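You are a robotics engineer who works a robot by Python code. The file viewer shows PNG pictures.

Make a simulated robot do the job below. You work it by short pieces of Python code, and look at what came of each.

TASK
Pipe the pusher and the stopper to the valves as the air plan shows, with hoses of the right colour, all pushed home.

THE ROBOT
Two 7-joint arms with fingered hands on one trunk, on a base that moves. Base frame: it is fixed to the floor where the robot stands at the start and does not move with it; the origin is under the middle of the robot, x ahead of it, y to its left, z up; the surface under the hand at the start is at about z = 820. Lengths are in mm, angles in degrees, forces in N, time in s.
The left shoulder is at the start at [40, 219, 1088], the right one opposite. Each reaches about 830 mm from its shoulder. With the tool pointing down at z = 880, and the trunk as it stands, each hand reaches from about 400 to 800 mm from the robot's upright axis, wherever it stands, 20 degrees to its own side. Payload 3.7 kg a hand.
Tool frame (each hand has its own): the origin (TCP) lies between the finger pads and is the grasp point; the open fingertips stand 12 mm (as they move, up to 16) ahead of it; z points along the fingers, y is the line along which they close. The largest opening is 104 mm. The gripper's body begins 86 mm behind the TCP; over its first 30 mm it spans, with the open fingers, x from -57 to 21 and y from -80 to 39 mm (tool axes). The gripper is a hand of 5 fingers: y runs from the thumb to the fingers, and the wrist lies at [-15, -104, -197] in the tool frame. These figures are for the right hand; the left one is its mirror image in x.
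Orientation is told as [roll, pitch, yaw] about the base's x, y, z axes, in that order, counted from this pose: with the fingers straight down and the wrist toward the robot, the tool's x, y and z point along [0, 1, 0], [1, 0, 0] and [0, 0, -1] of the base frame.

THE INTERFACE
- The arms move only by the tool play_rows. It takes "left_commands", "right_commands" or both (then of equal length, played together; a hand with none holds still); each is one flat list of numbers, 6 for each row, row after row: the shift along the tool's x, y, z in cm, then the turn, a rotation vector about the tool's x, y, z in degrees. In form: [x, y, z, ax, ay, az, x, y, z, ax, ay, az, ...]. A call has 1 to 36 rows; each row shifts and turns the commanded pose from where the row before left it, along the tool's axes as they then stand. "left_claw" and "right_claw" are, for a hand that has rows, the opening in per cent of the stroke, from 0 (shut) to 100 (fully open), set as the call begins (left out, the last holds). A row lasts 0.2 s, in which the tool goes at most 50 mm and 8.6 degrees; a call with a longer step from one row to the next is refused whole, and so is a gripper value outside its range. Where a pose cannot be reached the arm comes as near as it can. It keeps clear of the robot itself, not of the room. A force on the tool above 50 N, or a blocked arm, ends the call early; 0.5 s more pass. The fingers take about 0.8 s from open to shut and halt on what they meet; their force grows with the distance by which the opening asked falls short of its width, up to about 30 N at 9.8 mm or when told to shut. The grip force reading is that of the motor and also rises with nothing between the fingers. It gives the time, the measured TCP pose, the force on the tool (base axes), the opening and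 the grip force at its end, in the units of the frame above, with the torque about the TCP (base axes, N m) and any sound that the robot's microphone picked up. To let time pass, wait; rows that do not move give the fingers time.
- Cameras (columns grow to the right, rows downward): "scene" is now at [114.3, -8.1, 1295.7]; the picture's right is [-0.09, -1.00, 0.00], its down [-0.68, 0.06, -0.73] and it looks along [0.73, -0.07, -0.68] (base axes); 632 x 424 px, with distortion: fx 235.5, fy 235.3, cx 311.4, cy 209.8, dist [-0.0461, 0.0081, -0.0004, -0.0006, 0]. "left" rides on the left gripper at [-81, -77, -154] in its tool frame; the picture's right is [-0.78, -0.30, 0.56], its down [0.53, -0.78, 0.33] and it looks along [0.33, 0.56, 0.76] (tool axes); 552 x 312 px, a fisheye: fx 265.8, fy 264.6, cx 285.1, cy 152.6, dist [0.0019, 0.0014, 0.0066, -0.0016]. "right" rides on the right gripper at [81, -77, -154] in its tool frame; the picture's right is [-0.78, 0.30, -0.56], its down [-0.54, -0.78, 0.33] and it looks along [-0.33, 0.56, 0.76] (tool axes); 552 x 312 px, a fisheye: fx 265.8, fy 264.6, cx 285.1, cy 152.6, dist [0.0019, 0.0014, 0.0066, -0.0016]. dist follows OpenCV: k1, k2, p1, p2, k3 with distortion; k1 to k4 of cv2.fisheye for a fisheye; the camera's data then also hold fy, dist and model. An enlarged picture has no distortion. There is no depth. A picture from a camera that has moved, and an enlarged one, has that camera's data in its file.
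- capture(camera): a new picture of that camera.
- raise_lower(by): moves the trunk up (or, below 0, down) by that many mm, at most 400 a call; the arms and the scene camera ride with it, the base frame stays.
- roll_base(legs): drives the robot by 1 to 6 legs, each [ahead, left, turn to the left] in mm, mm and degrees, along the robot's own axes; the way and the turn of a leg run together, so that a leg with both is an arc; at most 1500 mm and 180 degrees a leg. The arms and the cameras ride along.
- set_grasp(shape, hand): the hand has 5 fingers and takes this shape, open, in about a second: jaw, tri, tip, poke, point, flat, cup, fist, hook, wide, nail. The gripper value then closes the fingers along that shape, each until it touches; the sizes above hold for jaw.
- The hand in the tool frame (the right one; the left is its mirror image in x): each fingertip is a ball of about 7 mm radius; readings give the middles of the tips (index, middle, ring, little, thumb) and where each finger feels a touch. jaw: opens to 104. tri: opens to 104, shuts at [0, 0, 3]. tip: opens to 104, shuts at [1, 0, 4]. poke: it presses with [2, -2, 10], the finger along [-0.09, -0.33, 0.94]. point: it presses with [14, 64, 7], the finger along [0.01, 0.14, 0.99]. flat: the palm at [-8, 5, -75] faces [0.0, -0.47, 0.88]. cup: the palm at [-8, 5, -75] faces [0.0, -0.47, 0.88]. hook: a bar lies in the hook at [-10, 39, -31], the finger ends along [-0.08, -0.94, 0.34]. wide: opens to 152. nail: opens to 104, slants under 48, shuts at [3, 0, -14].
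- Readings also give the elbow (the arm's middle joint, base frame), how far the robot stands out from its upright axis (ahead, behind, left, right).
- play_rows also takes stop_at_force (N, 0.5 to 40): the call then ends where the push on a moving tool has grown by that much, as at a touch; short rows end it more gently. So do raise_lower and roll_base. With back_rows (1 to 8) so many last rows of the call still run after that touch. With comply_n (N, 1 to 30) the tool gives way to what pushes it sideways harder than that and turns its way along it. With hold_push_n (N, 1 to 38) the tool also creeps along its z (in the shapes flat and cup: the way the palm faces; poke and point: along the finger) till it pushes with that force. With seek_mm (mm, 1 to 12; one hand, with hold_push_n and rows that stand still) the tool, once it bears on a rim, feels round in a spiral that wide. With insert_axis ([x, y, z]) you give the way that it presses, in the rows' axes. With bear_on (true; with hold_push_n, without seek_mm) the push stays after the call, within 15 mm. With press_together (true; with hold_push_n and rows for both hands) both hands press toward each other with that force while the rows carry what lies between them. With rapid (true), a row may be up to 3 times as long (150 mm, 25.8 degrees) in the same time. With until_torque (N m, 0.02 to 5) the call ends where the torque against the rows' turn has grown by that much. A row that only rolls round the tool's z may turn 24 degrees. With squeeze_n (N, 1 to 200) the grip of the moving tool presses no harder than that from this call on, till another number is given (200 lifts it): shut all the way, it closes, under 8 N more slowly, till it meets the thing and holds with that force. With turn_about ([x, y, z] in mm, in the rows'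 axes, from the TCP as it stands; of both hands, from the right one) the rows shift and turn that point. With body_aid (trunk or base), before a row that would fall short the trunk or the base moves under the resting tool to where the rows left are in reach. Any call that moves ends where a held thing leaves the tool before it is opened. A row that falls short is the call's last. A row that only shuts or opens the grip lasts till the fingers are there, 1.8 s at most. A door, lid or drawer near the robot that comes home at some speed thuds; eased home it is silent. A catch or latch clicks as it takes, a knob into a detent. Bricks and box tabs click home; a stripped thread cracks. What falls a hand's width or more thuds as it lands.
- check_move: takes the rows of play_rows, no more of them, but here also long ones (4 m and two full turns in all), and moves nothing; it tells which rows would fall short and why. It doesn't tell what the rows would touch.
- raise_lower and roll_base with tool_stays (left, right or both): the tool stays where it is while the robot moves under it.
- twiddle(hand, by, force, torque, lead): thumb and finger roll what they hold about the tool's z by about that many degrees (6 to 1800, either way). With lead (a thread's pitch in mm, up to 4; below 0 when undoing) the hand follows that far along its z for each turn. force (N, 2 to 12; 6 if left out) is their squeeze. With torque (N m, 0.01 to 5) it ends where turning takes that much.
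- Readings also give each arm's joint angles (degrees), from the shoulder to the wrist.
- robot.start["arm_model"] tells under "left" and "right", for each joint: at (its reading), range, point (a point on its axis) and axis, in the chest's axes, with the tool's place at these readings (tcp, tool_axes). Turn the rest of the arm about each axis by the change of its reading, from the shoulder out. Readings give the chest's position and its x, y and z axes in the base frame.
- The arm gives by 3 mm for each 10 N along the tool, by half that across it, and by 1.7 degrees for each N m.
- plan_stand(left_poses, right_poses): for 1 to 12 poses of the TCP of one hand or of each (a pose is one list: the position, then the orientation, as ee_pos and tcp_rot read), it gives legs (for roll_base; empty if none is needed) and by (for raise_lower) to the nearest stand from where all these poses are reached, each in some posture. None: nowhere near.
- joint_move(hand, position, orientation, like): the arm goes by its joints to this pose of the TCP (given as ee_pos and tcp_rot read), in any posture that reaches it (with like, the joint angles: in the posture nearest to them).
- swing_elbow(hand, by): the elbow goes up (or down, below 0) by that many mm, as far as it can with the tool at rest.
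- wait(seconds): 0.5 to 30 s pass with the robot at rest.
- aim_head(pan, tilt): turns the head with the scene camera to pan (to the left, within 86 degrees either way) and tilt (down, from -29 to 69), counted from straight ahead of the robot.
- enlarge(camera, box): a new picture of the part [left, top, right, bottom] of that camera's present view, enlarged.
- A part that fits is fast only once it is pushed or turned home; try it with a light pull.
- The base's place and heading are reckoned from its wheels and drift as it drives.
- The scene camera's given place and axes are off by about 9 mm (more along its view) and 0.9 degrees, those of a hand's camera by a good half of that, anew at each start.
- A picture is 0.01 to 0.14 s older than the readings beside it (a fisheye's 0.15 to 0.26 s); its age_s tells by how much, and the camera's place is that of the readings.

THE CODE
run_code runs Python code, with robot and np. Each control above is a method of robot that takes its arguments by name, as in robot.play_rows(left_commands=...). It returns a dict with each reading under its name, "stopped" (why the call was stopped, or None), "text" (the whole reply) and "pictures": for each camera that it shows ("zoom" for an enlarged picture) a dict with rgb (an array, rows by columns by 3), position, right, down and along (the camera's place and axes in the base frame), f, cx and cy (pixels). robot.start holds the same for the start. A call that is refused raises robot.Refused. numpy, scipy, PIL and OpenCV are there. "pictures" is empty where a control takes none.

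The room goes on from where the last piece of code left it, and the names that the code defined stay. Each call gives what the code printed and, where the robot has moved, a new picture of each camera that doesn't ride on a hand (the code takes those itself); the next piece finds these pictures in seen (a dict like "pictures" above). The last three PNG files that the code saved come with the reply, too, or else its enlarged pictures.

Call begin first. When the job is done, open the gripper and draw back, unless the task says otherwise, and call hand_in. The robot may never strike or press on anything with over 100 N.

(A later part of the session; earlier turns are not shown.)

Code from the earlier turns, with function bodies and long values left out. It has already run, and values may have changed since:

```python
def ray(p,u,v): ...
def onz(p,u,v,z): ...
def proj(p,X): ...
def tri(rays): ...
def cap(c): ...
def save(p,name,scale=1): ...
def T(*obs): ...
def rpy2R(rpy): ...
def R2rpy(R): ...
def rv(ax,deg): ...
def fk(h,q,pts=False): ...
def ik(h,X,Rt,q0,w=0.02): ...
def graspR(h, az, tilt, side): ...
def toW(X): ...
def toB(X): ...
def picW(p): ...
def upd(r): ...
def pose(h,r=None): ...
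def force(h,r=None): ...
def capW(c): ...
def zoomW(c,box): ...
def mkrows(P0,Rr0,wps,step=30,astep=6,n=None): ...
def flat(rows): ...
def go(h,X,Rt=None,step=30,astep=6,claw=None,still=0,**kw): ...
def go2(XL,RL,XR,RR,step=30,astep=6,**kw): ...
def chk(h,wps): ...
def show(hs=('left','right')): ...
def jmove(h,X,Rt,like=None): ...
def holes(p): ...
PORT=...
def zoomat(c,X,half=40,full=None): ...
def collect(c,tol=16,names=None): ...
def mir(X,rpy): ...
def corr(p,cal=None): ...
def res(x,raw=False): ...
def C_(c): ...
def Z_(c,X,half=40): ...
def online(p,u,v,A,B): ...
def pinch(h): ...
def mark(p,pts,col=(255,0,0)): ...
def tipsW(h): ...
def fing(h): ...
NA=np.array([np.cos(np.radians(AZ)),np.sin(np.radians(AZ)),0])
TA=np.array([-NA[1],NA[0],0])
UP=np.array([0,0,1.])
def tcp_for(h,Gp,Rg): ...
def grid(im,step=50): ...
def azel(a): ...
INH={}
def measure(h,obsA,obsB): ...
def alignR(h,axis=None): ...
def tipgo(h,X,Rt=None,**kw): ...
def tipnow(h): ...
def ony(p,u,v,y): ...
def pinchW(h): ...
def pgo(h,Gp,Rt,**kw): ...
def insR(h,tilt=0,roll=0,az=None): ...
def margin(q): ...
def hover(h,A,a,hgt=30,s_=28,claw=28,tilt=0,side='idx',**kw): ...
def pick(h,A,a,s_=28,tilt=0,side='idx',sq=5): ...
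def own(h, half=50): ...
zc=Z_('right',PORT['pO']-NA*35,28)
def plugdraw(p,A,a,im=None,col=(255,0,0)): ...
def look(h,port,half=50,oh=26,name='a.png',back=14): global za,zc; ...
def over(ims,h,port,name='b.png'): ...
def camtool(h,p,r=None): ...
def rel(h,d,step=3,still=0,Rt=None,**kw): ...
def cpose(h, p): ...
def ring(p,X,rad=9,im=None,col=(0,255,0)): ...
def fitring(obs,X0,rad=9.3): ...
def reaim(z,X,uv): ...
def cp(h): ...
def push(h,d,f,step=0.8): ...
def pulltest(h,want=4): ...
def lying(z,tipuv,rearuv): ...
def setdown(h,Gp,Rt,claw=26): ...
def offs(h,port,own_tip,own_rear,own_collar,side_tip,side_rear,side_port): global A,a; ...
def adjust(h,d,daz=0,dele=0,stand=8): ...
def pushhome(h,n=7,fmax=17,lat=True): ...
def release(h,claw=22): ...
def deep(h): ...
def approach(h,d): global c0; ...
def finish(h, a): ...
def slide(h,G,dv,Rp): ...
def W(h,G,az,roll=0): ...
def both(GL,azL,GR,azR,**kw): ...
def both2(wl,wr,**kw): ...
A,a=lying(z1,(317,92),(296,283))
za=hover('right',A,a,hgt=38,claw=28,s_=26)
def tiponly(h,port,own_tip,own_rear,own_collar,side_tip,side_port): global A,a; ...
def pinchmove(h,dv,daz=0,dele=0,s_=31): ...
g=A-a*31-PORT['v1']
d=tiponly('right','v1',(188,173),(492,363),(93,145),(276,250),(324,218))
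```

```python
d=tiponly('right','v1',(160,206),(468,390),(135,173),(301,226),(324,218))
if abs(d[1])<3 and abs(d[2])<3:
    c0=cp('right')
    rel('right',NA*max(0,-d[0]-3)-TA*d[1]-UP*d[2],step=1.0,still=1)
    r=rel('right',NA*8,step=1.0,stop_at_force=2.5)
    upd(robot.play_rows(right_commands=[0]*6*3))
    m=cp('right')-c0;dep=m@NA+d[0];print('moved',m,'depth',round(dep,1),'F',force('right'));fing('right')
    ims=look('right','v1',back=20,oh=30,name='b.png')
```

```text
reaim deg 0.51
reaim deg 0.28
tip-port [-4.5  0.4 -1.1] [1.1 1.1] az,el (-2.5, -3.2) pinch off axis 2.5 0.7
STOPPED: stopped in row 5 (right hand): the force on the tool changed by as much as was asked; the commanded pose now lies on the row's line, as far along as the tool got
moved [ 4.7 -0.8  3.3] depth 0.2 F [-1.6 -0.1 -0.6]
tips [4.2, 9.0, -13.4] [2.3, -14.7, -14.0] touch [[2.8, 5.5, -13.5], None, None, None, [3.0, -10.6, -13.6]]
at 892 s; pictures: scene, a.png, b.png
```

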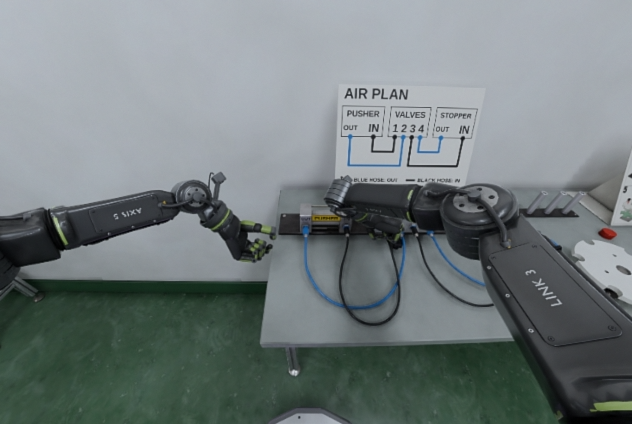

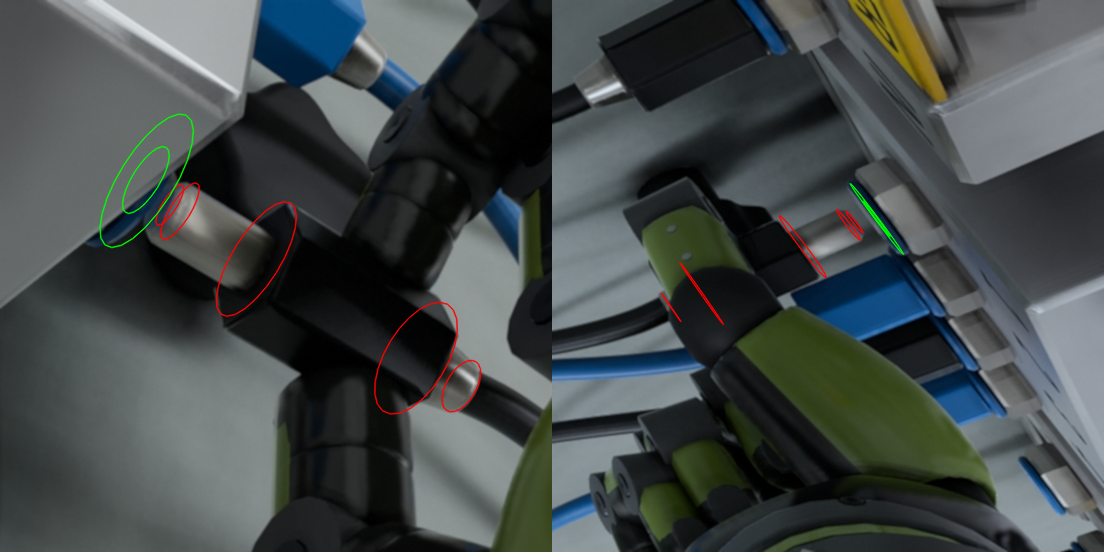

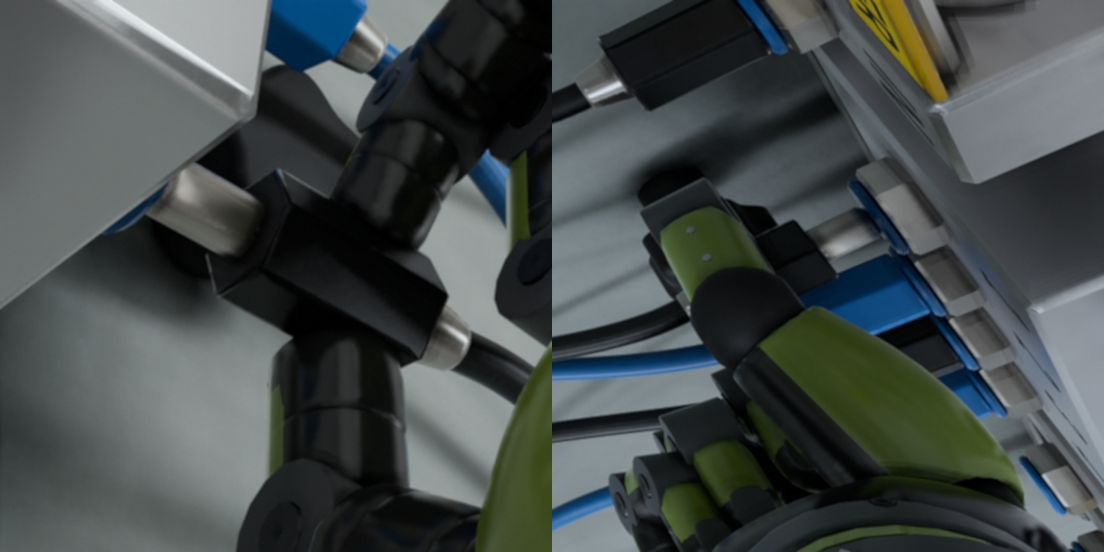

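```python
rel('right',-UP*1.7-NA*0.3,step=0.8,still=2);print(force('right'))
r=rel('right',NA*5,step=0.8,stop_at_force=3)
upd(robot.play_rows(right_commands=[0]*6*3))
m=cp('right')-c0;dep=m@NA+d[0];print('moved',m,'depth',round(dep,1),'F',force('right'));fing('right')
ims=look('right','v1',back=20,oh=30,name='b.png')
```

```text
[-0.2  0.2 -0.2]
STOPPED: stopped in row 6 (right hand): the force on the tool changed by as much as was asked; the commanded pose now lies on the row's line, as far along as the tool got
moved [ 5.8 -2.1  0.6] depth 1.2 F [-2.7 -0.4  0.1]
tips [4.2, 9.0, -13.4] [1.4, -15.3, -14.6] touch [[1.9, 5.2, -12.6], None, None, None, [2.4, -10.0, -12.6]]
at 895 s; pictures: scene, b.png
```

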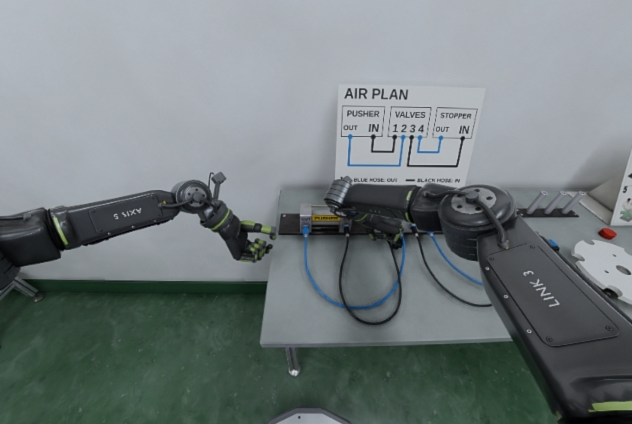

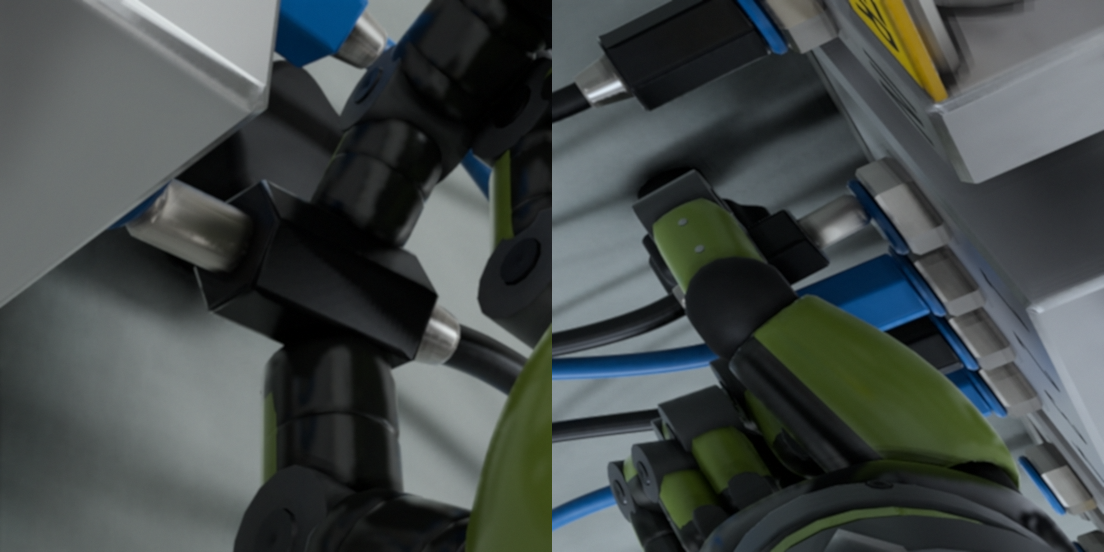

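```python
show()
look('right','v1')
```

```text
left [496.1 389.3 917.1] rpy [-0.6 71.9 89.5] F [-0.3  0.2 -0.2] w 22.8 gf 0.0 q [86.1, 47.9, -99.2, 94.4, -65.4, 54.3, -54.7]
right [569.   83.9 851.6] rpy [ -2.6 -14.8 -91. ] F [-2.7 -0.4  0.1] w 6.8 gf 12.2 q [87.8, 6.1, -120.2, 53.4, -106.1, 105.0, -42.3]
at 895 s; pictures: a.png
```

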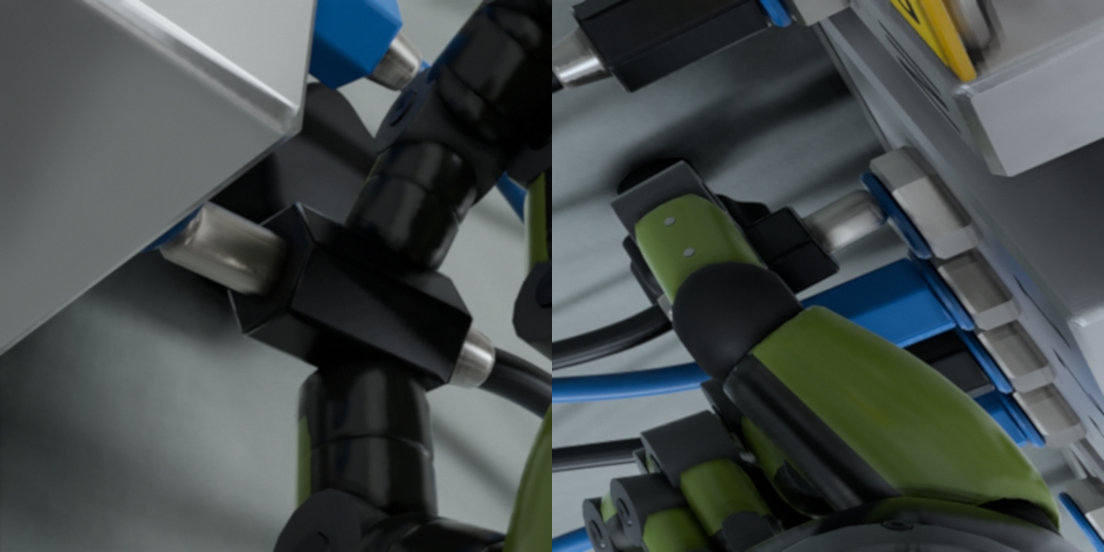

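```python
rel('right',-NA*3,step=1,still=3)
show()
look('right','v1',back=24,oh=30)
zs=Z_('scene',PORT['v1']-NA*15,45);save(zs,'b.png')
print(proj(zs,PORT['v1']),proj(za,PORT['v1']+NA*1.5),proj(zc,PORT['v1']))
print(za['position'],zc['position'],zs['position'])
```

```text
left [496.3 389.4 917. ] rpy [-0.5 71.9 89.6] F [ 0.1  0.3 -0. ] w 22.8 gf 0.1 q [86.1, 47.9, -99.2, 94.5, -65.4, 54.3, -54.6]
right [565.7  83.2 851.8] rpy [ -2.6 -14.9 -91.2] F [ 0.3 -0.3 -0. ] w 7.2 gf 12.1 q [88.1, 6.6, -120.1, 54.7, -106.0, 105.3, -41.6]
[[306.5 192.4]] [[113.9 171.1]] [[314.2 222.4]]
[664.3 197.9 977.5] [ 575.1  506.1 1032. ] [ 119.   309.3 1369.6]
at 896 s; pictures: scene, a.png, b.png
```

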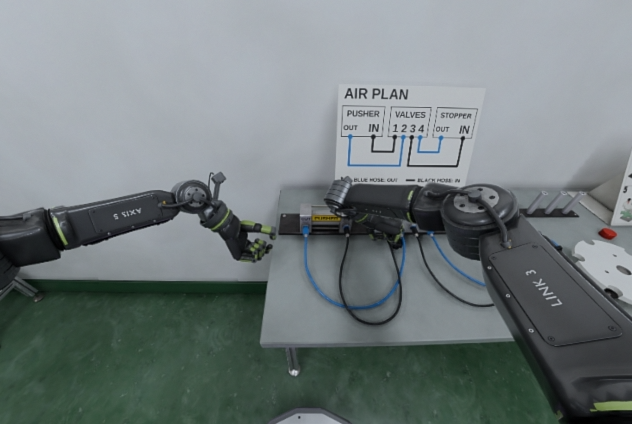

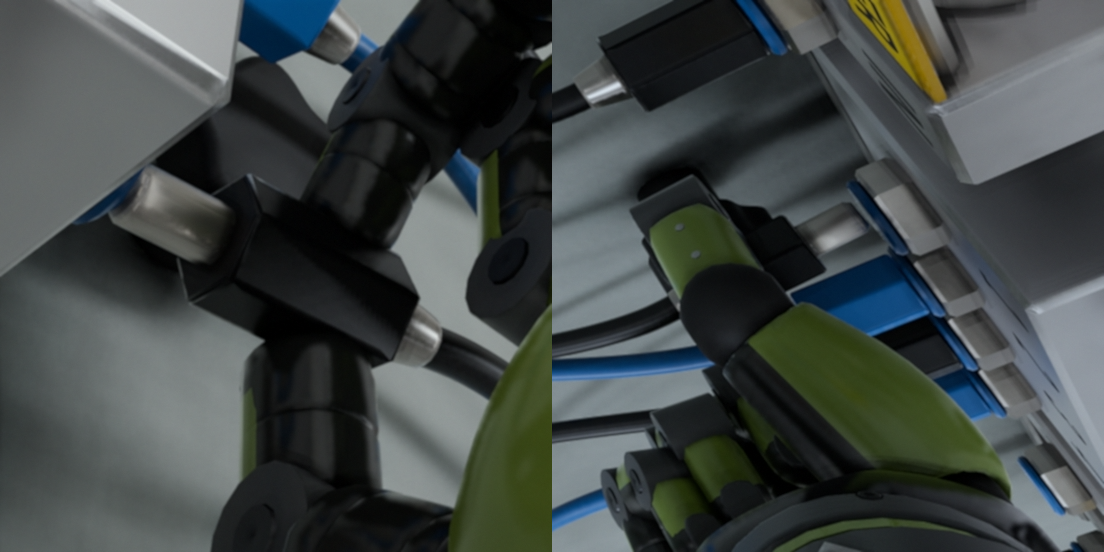

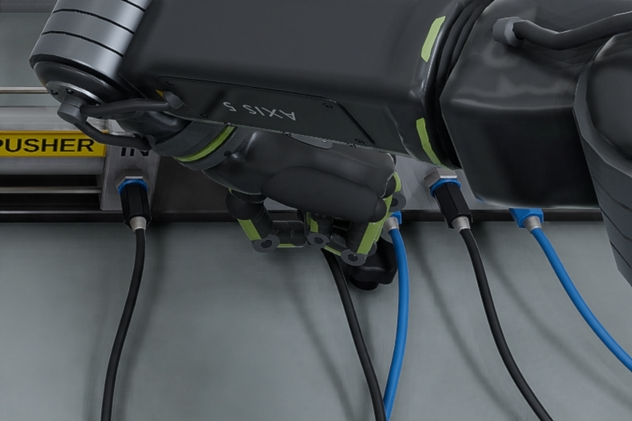

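```python
za2=Z_('right',PORT['v1']-NA*5,14);zc2=Z_('left',PORT['v1']-NA*5,14)
save(np.hstack([ring(za2,PORT['v1']),ring(zc2,PORT['v1'])]),'a.png')
save(np.hstack([za2['rgb'],zc2['rgb']]),'b.png')
```

```text
at 896 s; pictures: a.png, b.png
```

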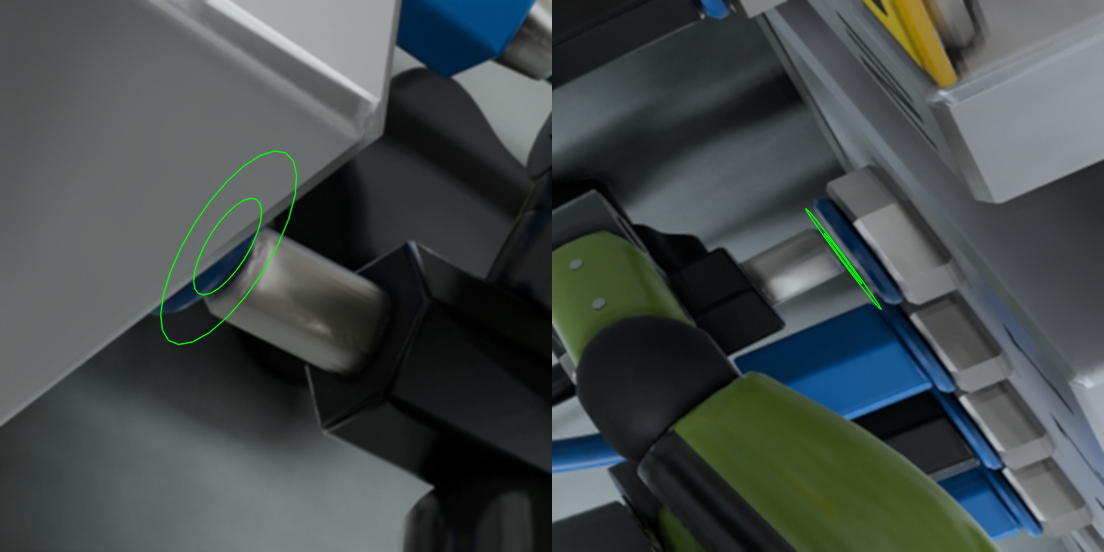

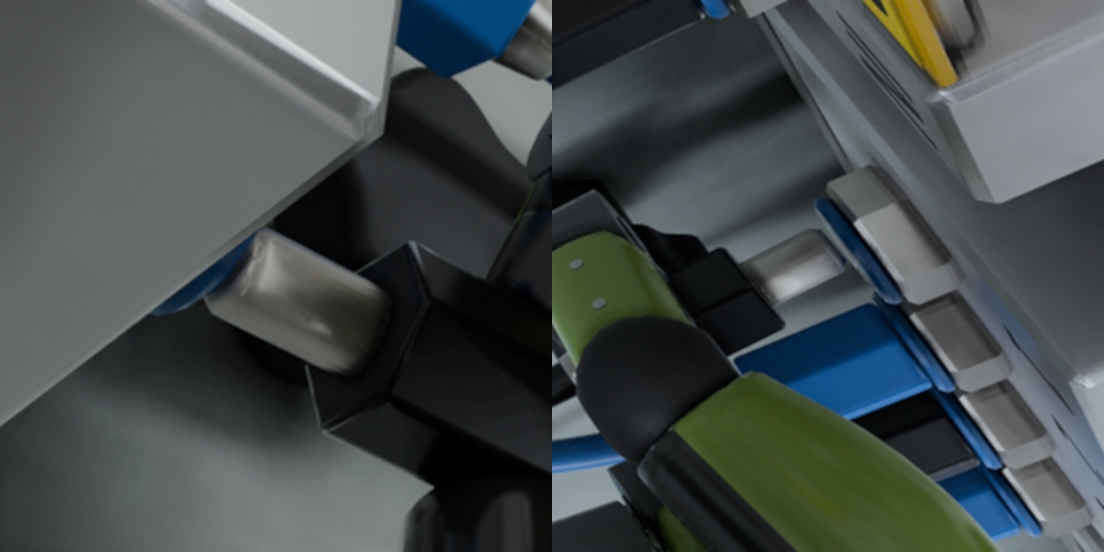

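```python
Pp=PORT['v1']
for oc in [(210,219),(205,225),(215,213)]:
    z1=reaim(za2,Pp,oc);z2=reaim(zc2,Pp,(853-552,254))
    A_,e=T((z1,230,264),(z2,829-552,248))
    d=A_-Pp;print(oc,np.array([d@NA,d@TA,d[2]]),e)
z1=reaim(za2,Pp,(210,219))
save(np.hstack([ring(z1,Pp,rad=9),ring(z2,Pp,rad=9)]),'a.png')
```

```text
reaim deg 0.87
reaim deg 0.22
(210, 219) [-2.8  2.6 -1. ] [0.4 0.4]
reaim deg 0.83
reaim deg 0.22
(205, 225) [-3.   1.9 -1.1] [0.7 0.7]
reaim deg 0.96
reaim deg 0.22
(215, 213) [-2.7  3.3 -0.9] [0.2 0.2]
reaim deg 0.87
at 896 s; pictures: a.png
```

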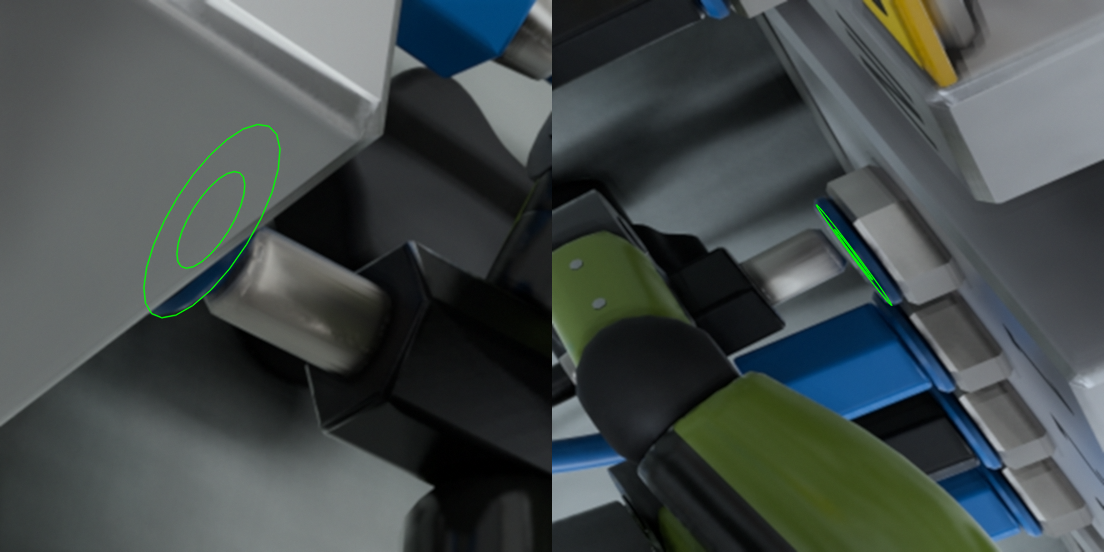

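```python
cprev=cp('right')
rel('right',-TA*2.7+UP*1.0,step=1,still=3)
print(cp('right')-cprev);show()
za2=Z_('right',PORT['v1']-NA*5,14);zc2=Z_('left',PORT['v1']-NA*5,14)
save(np.hstack([za2['rgb'],zc2['rgb']]),'b.png')
look('right','v1',back=24,oh=30)
```

```text
[-1.9 -2.4  0.2]
left [496.3 389.4 917. ] rpy [-0.5 71.9 89.6] F [-0.  -0.3  0.1] w 22.8 gf 0.0 q [86.1, 47.9, -99.2, 94.5, -65.4, 54.3, -54.6]
right [565.9  80.9 853.7] rpy [ -2.6 -14.9 -91.2] F [-0.1 -0.3 -0.1] w 7.2 gf 12.0 q [88.3, 7.1, -120.1, 55.4, -106.0, 105.3, -41.4]
at 898 s; pictures: scene, b.png, a.png
```

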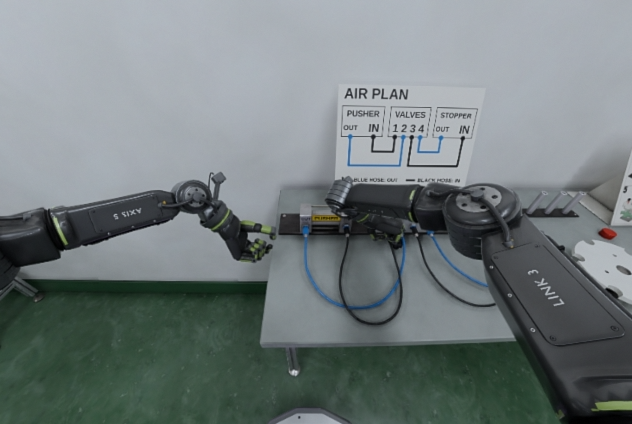

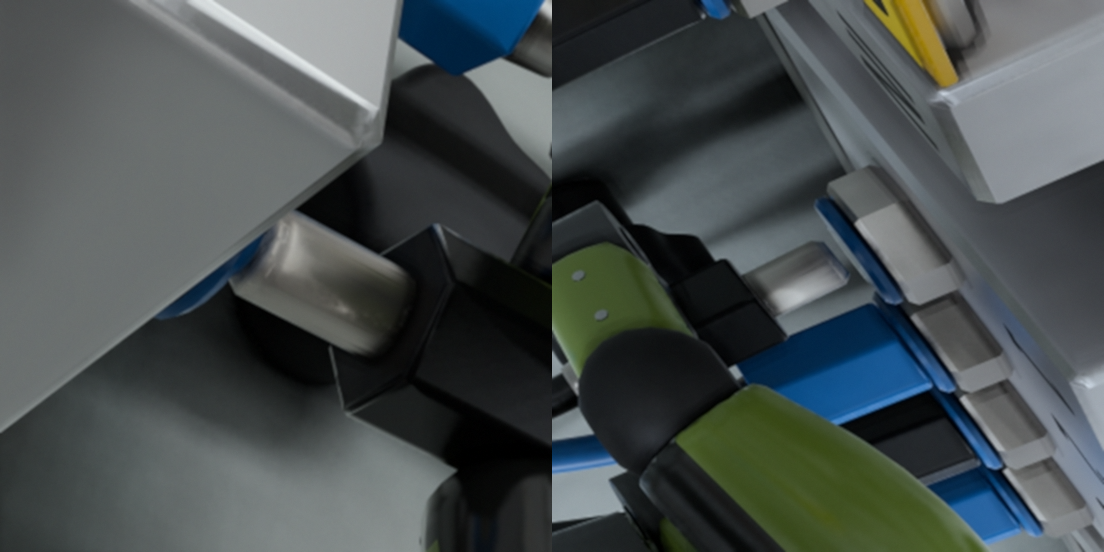

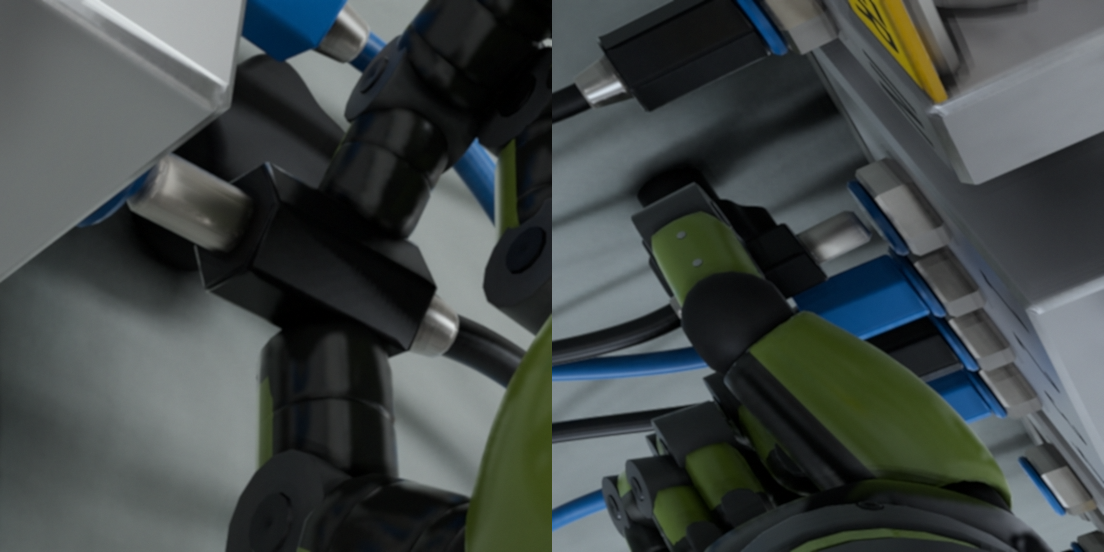

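```python
z1=reaim(za2,Pp,(214,222));z2=reaim(zc2,Pp,(853-552,254))
A_,e=T((z1,256,246),(z2,833-552,261))
d=A_-Pp;d=np.array([d@NA,d@TA,d[2]]);print(d,e)
zz=reaim(za,Pp,tuple(proj(za,Pp)[0]+ (np.array([214,222])-proj(za2,Pp)[0])*za['f']/za2['f']))
o,dd=ray(zz,455,338);t0=(A_-o)@dd;h2=48.3**2-np.linalg.norm(o+dd*t0-A_)**2
B=max([o+dd*(t0+sg*np.sqrt(max(h2,0))) for sg in(1,-1)],key=lambda B:(A_-B)@NA);a=(A_-B)/np.linalg.norm(A_-B);print(h2,azel(a))
save(np.hstack([ring(z,Pp,im=plugdraw(z,A_,a)) for z in (zz,z2)]),'a.png')
```

```text
reaim deg 0.65
reaim deg 0.21
[-3.5  0.7  0.4] [0.5 0.5]
reaim deg 0.65
632.6714457814844 (0.0, -7.0)
at 898 s; pictures: a.png
```

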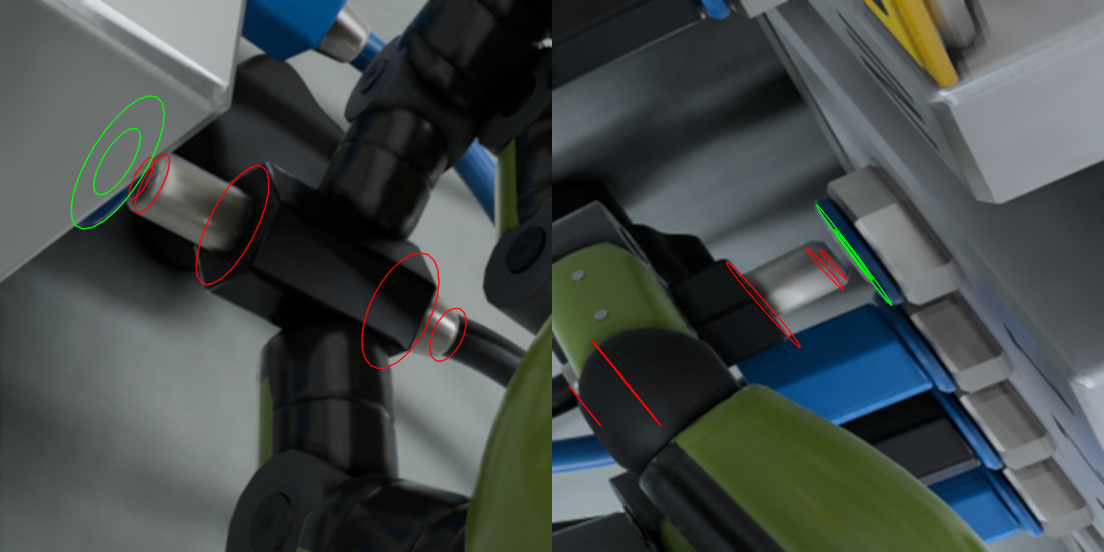

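```python
d=np.array([-3.7,0.6,0.0])
dep=approach('right',d)
za2=Z_('right',PORT['v1']-NA*5,14);zc2=Z_('left',PORT['v1']-NA*5,14)
save(np.hstack([za2['rgb'],zc2['rgb']]),'b.png')
```

```text
STOPPED: stopped in row 9 (right hand): the force on the tool changed by as much as was asked; the commanded pose now lies on the row's line, as far along as the tool got
moved [ 6.9 -1.3 -0.9] depth 3.2 F [ 0.2 -0.3 -0.3]
tips [3.7, 8.8, -13.2] [1.9, -15.5, -14.1] touch [[3.4, 4.6, -14.5], None, None, None, [2.5, -10.1, -13.8]]
at 901 s; pictures: scene, b.png
```

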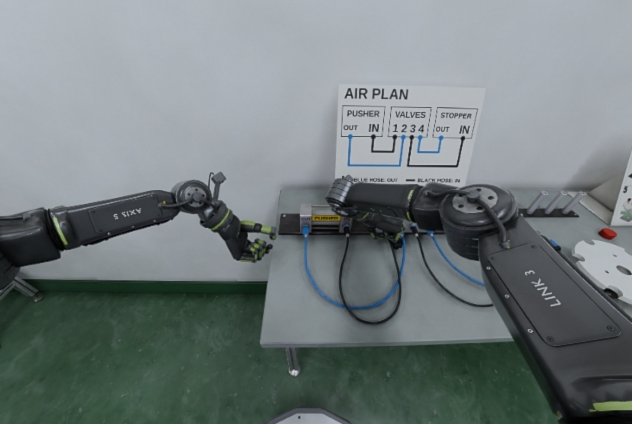

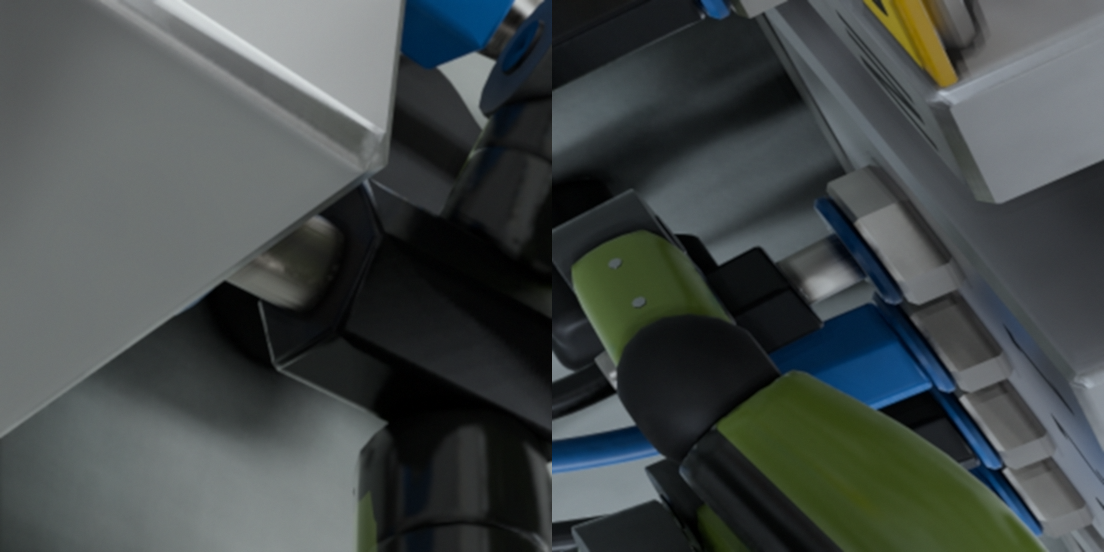

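```python
a=NA*np.cos(np.radians(3))-UP*np.sin(np.radians(3))
r=finish('right',a)
print(cp('right')-c0)
za2=Z_('right',PORT['v1']-NA*12,24);zc2=Z_('left',PORT['v1']-NA*5,14)
save(np.hstack([za2['rgb'],zc2['rgb']]),'b.png')
```

```text
STOPPED: stopped in row 6 (right hand): the force on the tool changed by as much as was asked; the commanded pose now lies on the row's line, as far along as the tool got
moved [ 7.3 -1.2 -1.5] F [-3.7 -0.3  0.3] w 6.8 11.6 []
tips [3.8, 9.0, -13.2] [1.9, -15.5, -14.1] touch [[2.6, 4.6, -13.2], None, None, None, [2.8, -9.4, -13.6]]
tips [3.8, 9.0, -13.2] [2.3, -13.4, -15.1] touch [[3.1, 4.0, -13.7], None, None, None, [1.9, -9.9, -13.4]]
moved [ 9.  -3.1 -3.4] F [-5.4 -1.3  0.3] w 6.8 21.6 []
moved [11.6 -1.4 -2.5] F [-6.8  0.   0.1] w 6.3 22.2 []
moved [12.5  0.4 -2.8] F [-9.8 -0.4 -0.3] w 6.1 22.0 []
moved [12.5 -0.1 -2.5] F [-13.1  -0.5   0.6] w 6.3 22.3 []
moved [14.9 -0.1 -2.7] F [-16.2  -0.9   0.6] w 6.1 22.1 []
moved [15.8 -0.7 -2. ] F [-17.8  -0.6   1. ] w 5.8 22.0 []
tips [2.6, 9.0, -13.2] [0.3, -13.5, -15.0] touch [[2.7, 6.5, -12.5], None, None, None, [1.2, -9.2, -13.8]]
[15.8 -0.7 -2. ]
at 915 s; pictures: scene, b.png
```

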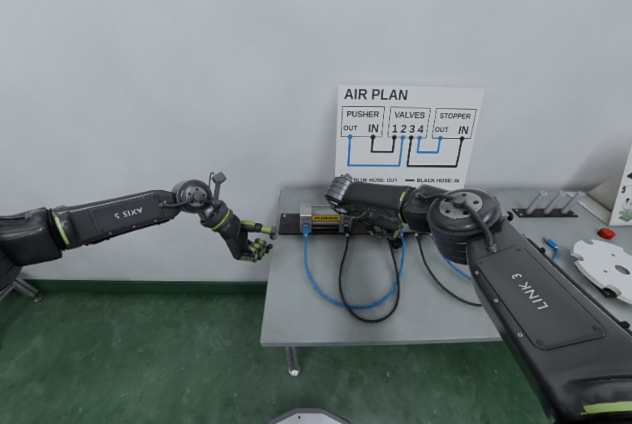

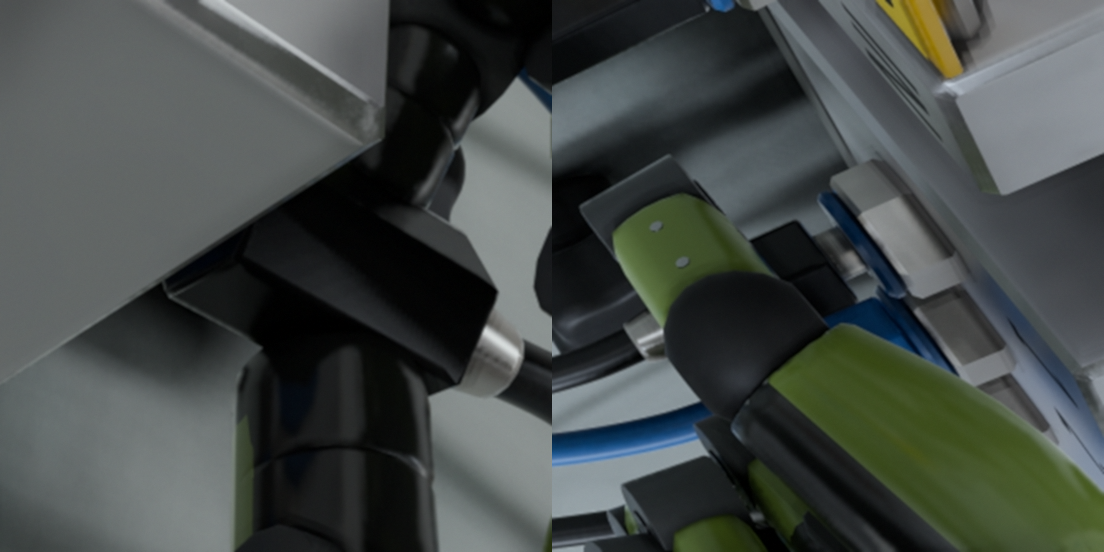

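```python
show();fing('right')
r=push('right',NA*1.5,6)
print(r['text'][-600:])
```

```text
left [493.7 388.5 919.4] rpy [-0.7 71.8 89.4] F [0.  0.  0.1] w 22.8 gf 0.1 q [86.0, 47.7, -99.2, 93.9, -65.2, 54.5, -54.9]
right [581.3  79.7 852.1] rpy [ -2.7 -15.  -91.1] F [-17.8  -0.6   1. ] w 5.8 gf 22.0 q [86.4, 3.6, -120.6, 46.0, -106.5, 103.5, -46.8]
tips [2.6, 9.0, -13.2] [0.3, -13.5, -15.0] touch [[2.7, 6.5, -12.5], None, None, None, [1.2, -9.2, -13.8]]
moved [17.4 -0.1 -3.1] F [-19.5   1.    0.5] w 5.7 22.1 []
tips [2.6, 9.0, -13.2] [0.3, -13.5, -15.0] touch [[2.7, 6.3, -12.8], None, None, None, [0.9, -9.1, -13.5]]
, [-8.0, -3.0, -59.5], [-24.9, -4.2, -65.2], [-36.3, -4.3, -69.7], [0.3, -13.5, -15.0]]
right_touch: [[2.4, 6.4, -13.6], -, -, -, [0.1, -9.1, -13.6]]
right_joint angles: [86.3, 3.4, -120.7, 45.3, -106.5, 103.4, -47.3]
right_elbow: [527.7, 314.3, 1129.0]
right joints allow a turn about the tool's z of: [10.0, -120.0]
trunk travel left (down, up): [-397.0, 74.0]
robot x, y, heading: [257.5, 632.3, -18.0]
stands out: [632.0, 347.0, 512.0, 299.0]
chest position: [256.3, 635.0, 1159.5]
chest axes: [[0.9505, -0.3107, 0.0004], [0.3107, 0.9505, -0.0011], [0.0, 0.0012, 1.0]]
head pan, tilt: [0.0, 42.0]
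at 916 s; pictures: scene
```

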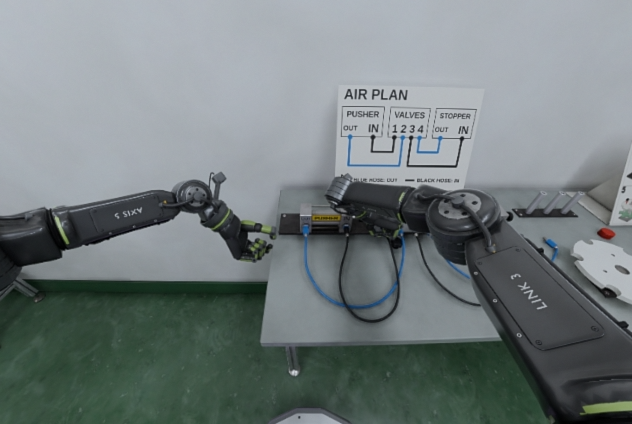

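```python
za2=Z_('right',PORT['v1']-NA*20,40);zc2=Z_('left',PORT['v1']-NA*5,14)
save(np.hstack([za2['rgb'],zc2['rgb']]),'b.png');show()
print(r['text'])
```

```text
left [493.5 388.6 919.5] rpy [-0.7 71.8 89.3] F [-0.  -0.1 -0.1] w 22.8 gf 0.1 q [86.0, 47.6, -99.2, 93.9, -65.2, 54.5, -54.9]
right [581.7  80.1 851.9] rpy [ -2.8 -15.  -91.1] F [-19.5   1.    0.5] w 5.7 gf 22.1 q [86.2, 3.4, -120.7, 45.3, -106.6, 103.3, -47.3]
t: 915.4
left_ee_pos: [752.2, 565.7, 919.5]
left_tcp_rot: [-0.7, 71.8, 71.3]
left_force: [-0.7, -0.3, -0.5]
left_ft_torque: [0.0, 0.01, 0.0]
left_gripper_width: 22.8
left_gripper_force: 0.0
left_shape: nail
left_fingertips: [[-2.4, 18.9, -13.7], [8.6, -4.6, -48.4], [24.9, -7.2, -53.8], [36.1, -8.1, -62.5], [-3.1, -19.9, -15.1]]
left_joint angles: [86.0, 47.6, -99.2, 93.9, -65.2, 54.5, -54.9]
left_elbow: [647.4, 967.0, 1142.0]
right_ee_pos: [740.7, 245.0, 852.0]
right_tcp_rot: [-2.8, -15.0, -109.1]
right_force: [-18.6, 7.7, 0.4]
right_ft_torque: [-0.1, -0.24, 0.09]
right_gripper_width: 5.7
right_gripper_force: 21.9
right_shape: nail
right_fingertips: [[2.6, 9.0, -13.2], [-8.0, -3.0, -59.5], [-24.9, -4.2, -65.2], [-36.3, -4.3, -69.7], [0.3, -13.5, -15.0]]
right_touch: [[2.4, 6.4, -13.6], -, -, -, [0.1, -9.1, -13.6]]
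right_joint angles: [86.3, 3.4, -120.7, 45.3, -106.5, 103.4, -47.3]
right_elbow: [527.7, 314.3, 1129.0]
right joints allow a turn about the tool's z of: [10.0, -120.0]
trunk travel left (down, up): [-397.0, 74.0]
robot x, y, heading: [257.5, 632.3, -18.0]
stands out: [632.0, 347.0, 512.0, 299.0]
chest position: [256.3, 635.0, 1159.5]
chest axes: [[0.9505, -0.3107, 0.0004], [0.3107, 0.9505, -0.0011], [0.0, 0.0012, 1.0]]
head pan, tilt: [0.0, 42.0]
at 916 s; pictures: b.png
```

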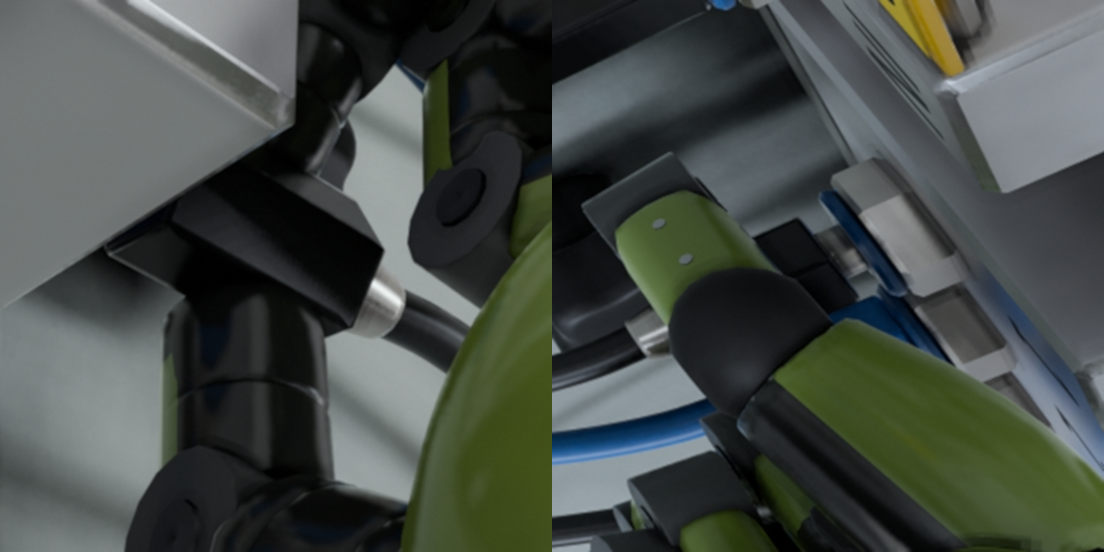

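```python
z2=reaim(zc2,Pp,(860-552,246))
# own view re-aim by the earlier found offset
print(proj(za2,Pp),za2['f'])
for name,z1 in [('raw',za2)]:
    B,e=T((z1,398,314),(z2,634-552,341));print(B-Pp,e,azel((Pp-B)/np.linalg.norm(Pp-B)))
save(np.hstack([ring(z,Pp,im=plugdraw(z,Pp+NA*9,NA)) for z in (za2,z2)]),'a.png')
```

```text
reaim deg 0.3
[[121.8 176.8]] 1731.6
[-39.6  -5.3  -1.3] [0.9 0.9] (7.6, 1.8)
at 916 s; pictures: a.png
```

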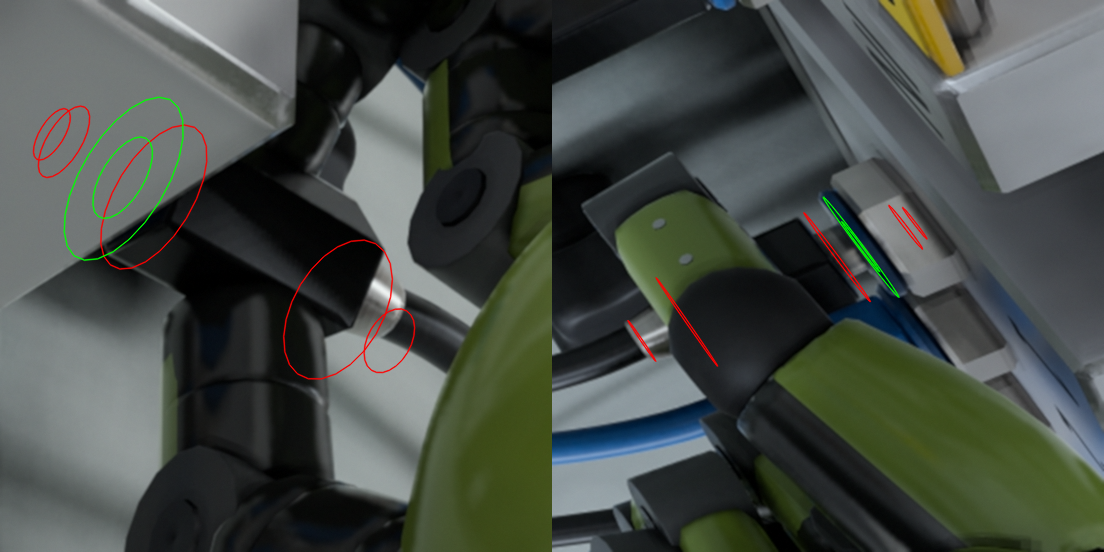

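```python
upd(robot.play_rows(right_commands=[0]*6*3,right_claw=0,squeeze_n=27));fing('right')
s=pushhome('right',n=4,fmax=25)
za2=Z_('right',PORT['v1']-NA*20,40);zc2=Z_('left',PORT['v1']-NA*5,14)
save(np.hstack([za2['rgb'],zc2['rgb']]),'b.png');show()
```

```text
tips [2.6, 9.0, -13.2] [-1.3, -13.2, -14.6] touch [[3.7, 5.6, -13.7], None, None, None, [0.4, -8.4, -13.8]]
moved [20.5 -0.4 -3.6] F [-16.2   0.    0.8] w 5.4 27.1 ['heard: snap']
moved [20.7 -0.3 -3.5] F [-18.    0.3  -0.2] w 5.4 26.9 []
tips [2.6, 9.0, -13.2] [-0.8, -13.3, -14.3] touch [[3.0, 5.3, -13.2], None, None, None, [0.8, -9.1, -13.2]]
left [494.3 389.3 917.7] rpy [-0.7 71.9 89.4] F [ 0.   0.1 -0.2] w 22.8 gf 0.1 q [86.0, 47.6, -99.2, 93.9, -65.2, 54.5, -54.9]
right [586.4  80.3 852. ] rpy [ -2.8 -14.9 -91.1] F [-18.    0.3  -0.2] w 5.4 gf 26.9 q [85.9, 2.6, -120.7, 43.2, -106.7, 103.0, -48.4]
at 920 s; pictures: scene, b.png
```

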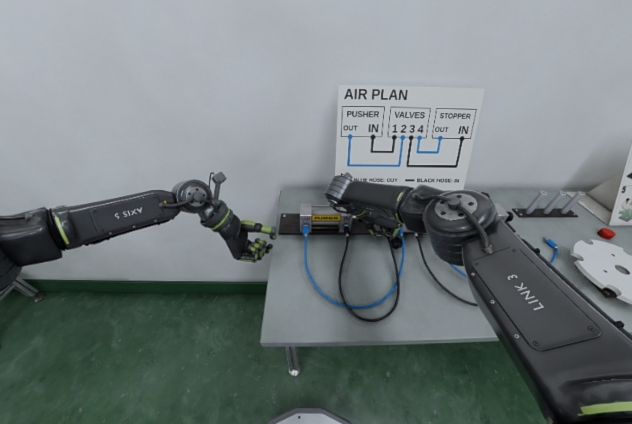

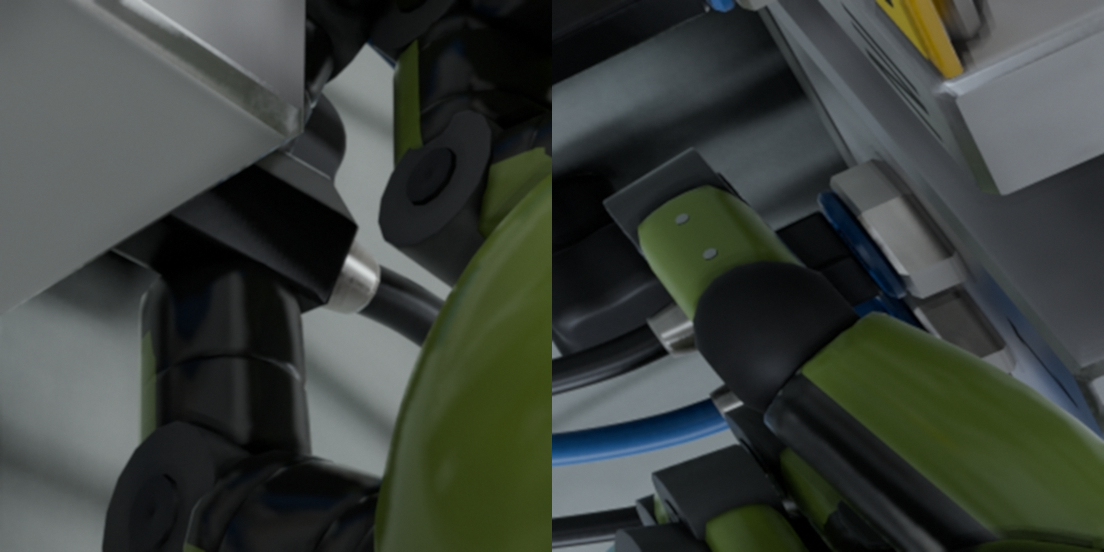

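```python
pulltest('right')
zc2=Z_('left',PORT['v1']-NA*5,14);save(zc2,'b.png')
release('right',claw=18)
show()
zc3=Z_('left',PORT['v1']-NA*25,30);za3=Z_('right',PORT['v1']-NA*25,60)
save(np.hstack([za3['rgb'],zc3['rgb']]),'a.png')
```

```text
pull [ 7.   1.1 -1.8] moved [18.8 -0.6 -2.9]
tips [2.6, 9.0, -13.2] [1.1, -14.5, -14.2] touch [[3.5, 5.8, -13.1], None, None, None, [0.9, -8.9, -14.1]]
left [495.7 389.5 917.3] rpy [-0.5 71.9 89.6] F [-0.5 -0.3  0. ] w 22.8 gf 0.0 q [86.1, 47.9, -99.2, 94.4, -65.4, 54.3, -54.6]
right [537.4  83.4 913. ] rpy [ -2.5 -15.  -91.1] F [0.2 0.7 0.3] w 19.7 gf 0.0 q [96.2, 12.7, -117.4, 70.6, -102.4, 112.2, -36.1]
at 931 s; pictures: scene, b.png, a.png
```

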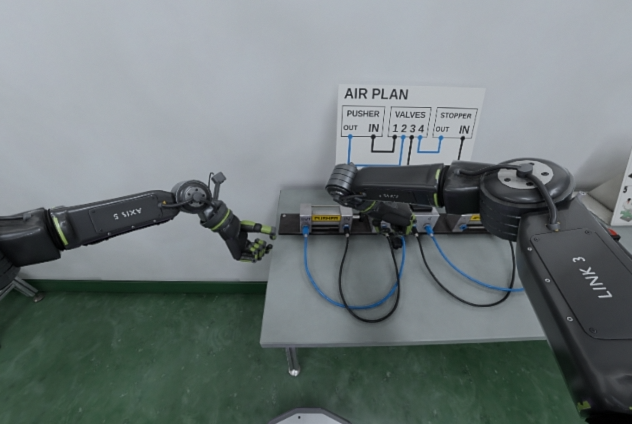

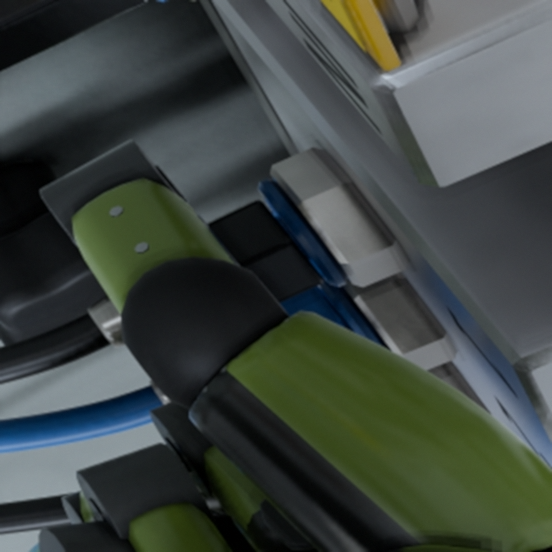

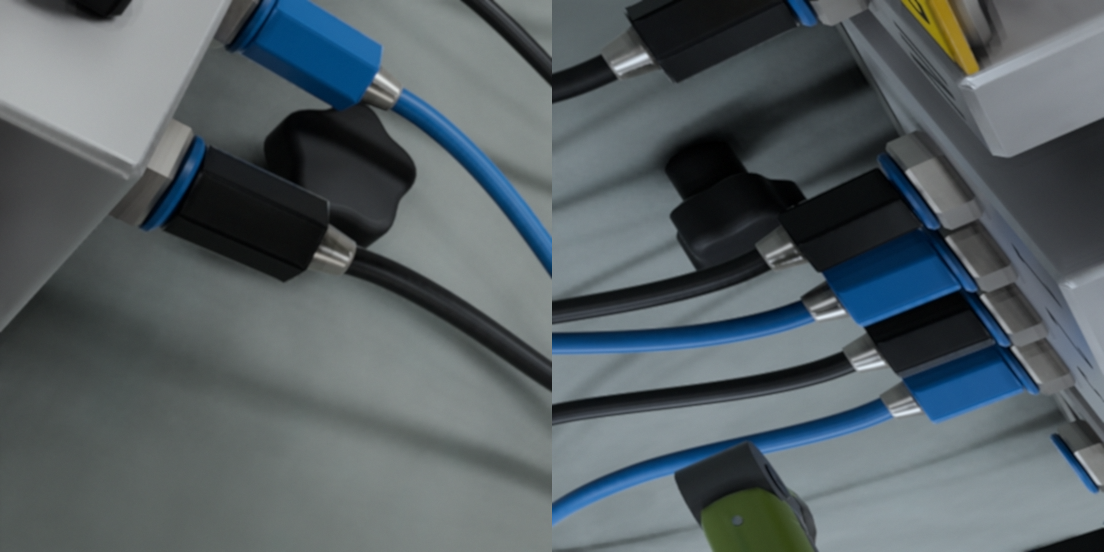

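```python
rel('right',UP*80,step=20,still=1);rel('left',UP*80,step=20,still=1)
r=upd(robot.roll_base(legs=[[0,-300,0]]));print(r['stopped'],[l for l in r['text'].split('\n') if 'robot x' in l or 'chest pos' in l])
show()
```

```text
None ['robot x, y, heading: [165.0, 352.0, -18.4]', 'chest position: [168.3, 353.6, 1159.9]']
left [495.   92.9 996.6] rpy [-0.4 72.1 89.7] F [-0.1  0.6 -1. ] w 22.8 gf 0.0 q [93.5, 49.1, -95.1, 96.5, -62.4, 62.4, -49.5]
right [ 538.4 -211.8  994.3] rpy [ -2.7 -14.9 -91.1] F [-0.   0.4 -0.4] w 19.7 gf 0.1 q [108.1, 12.1, -121.6, 72.5, -93.3, 113.4, -40.0]
at 936 s; pictures: scene
```

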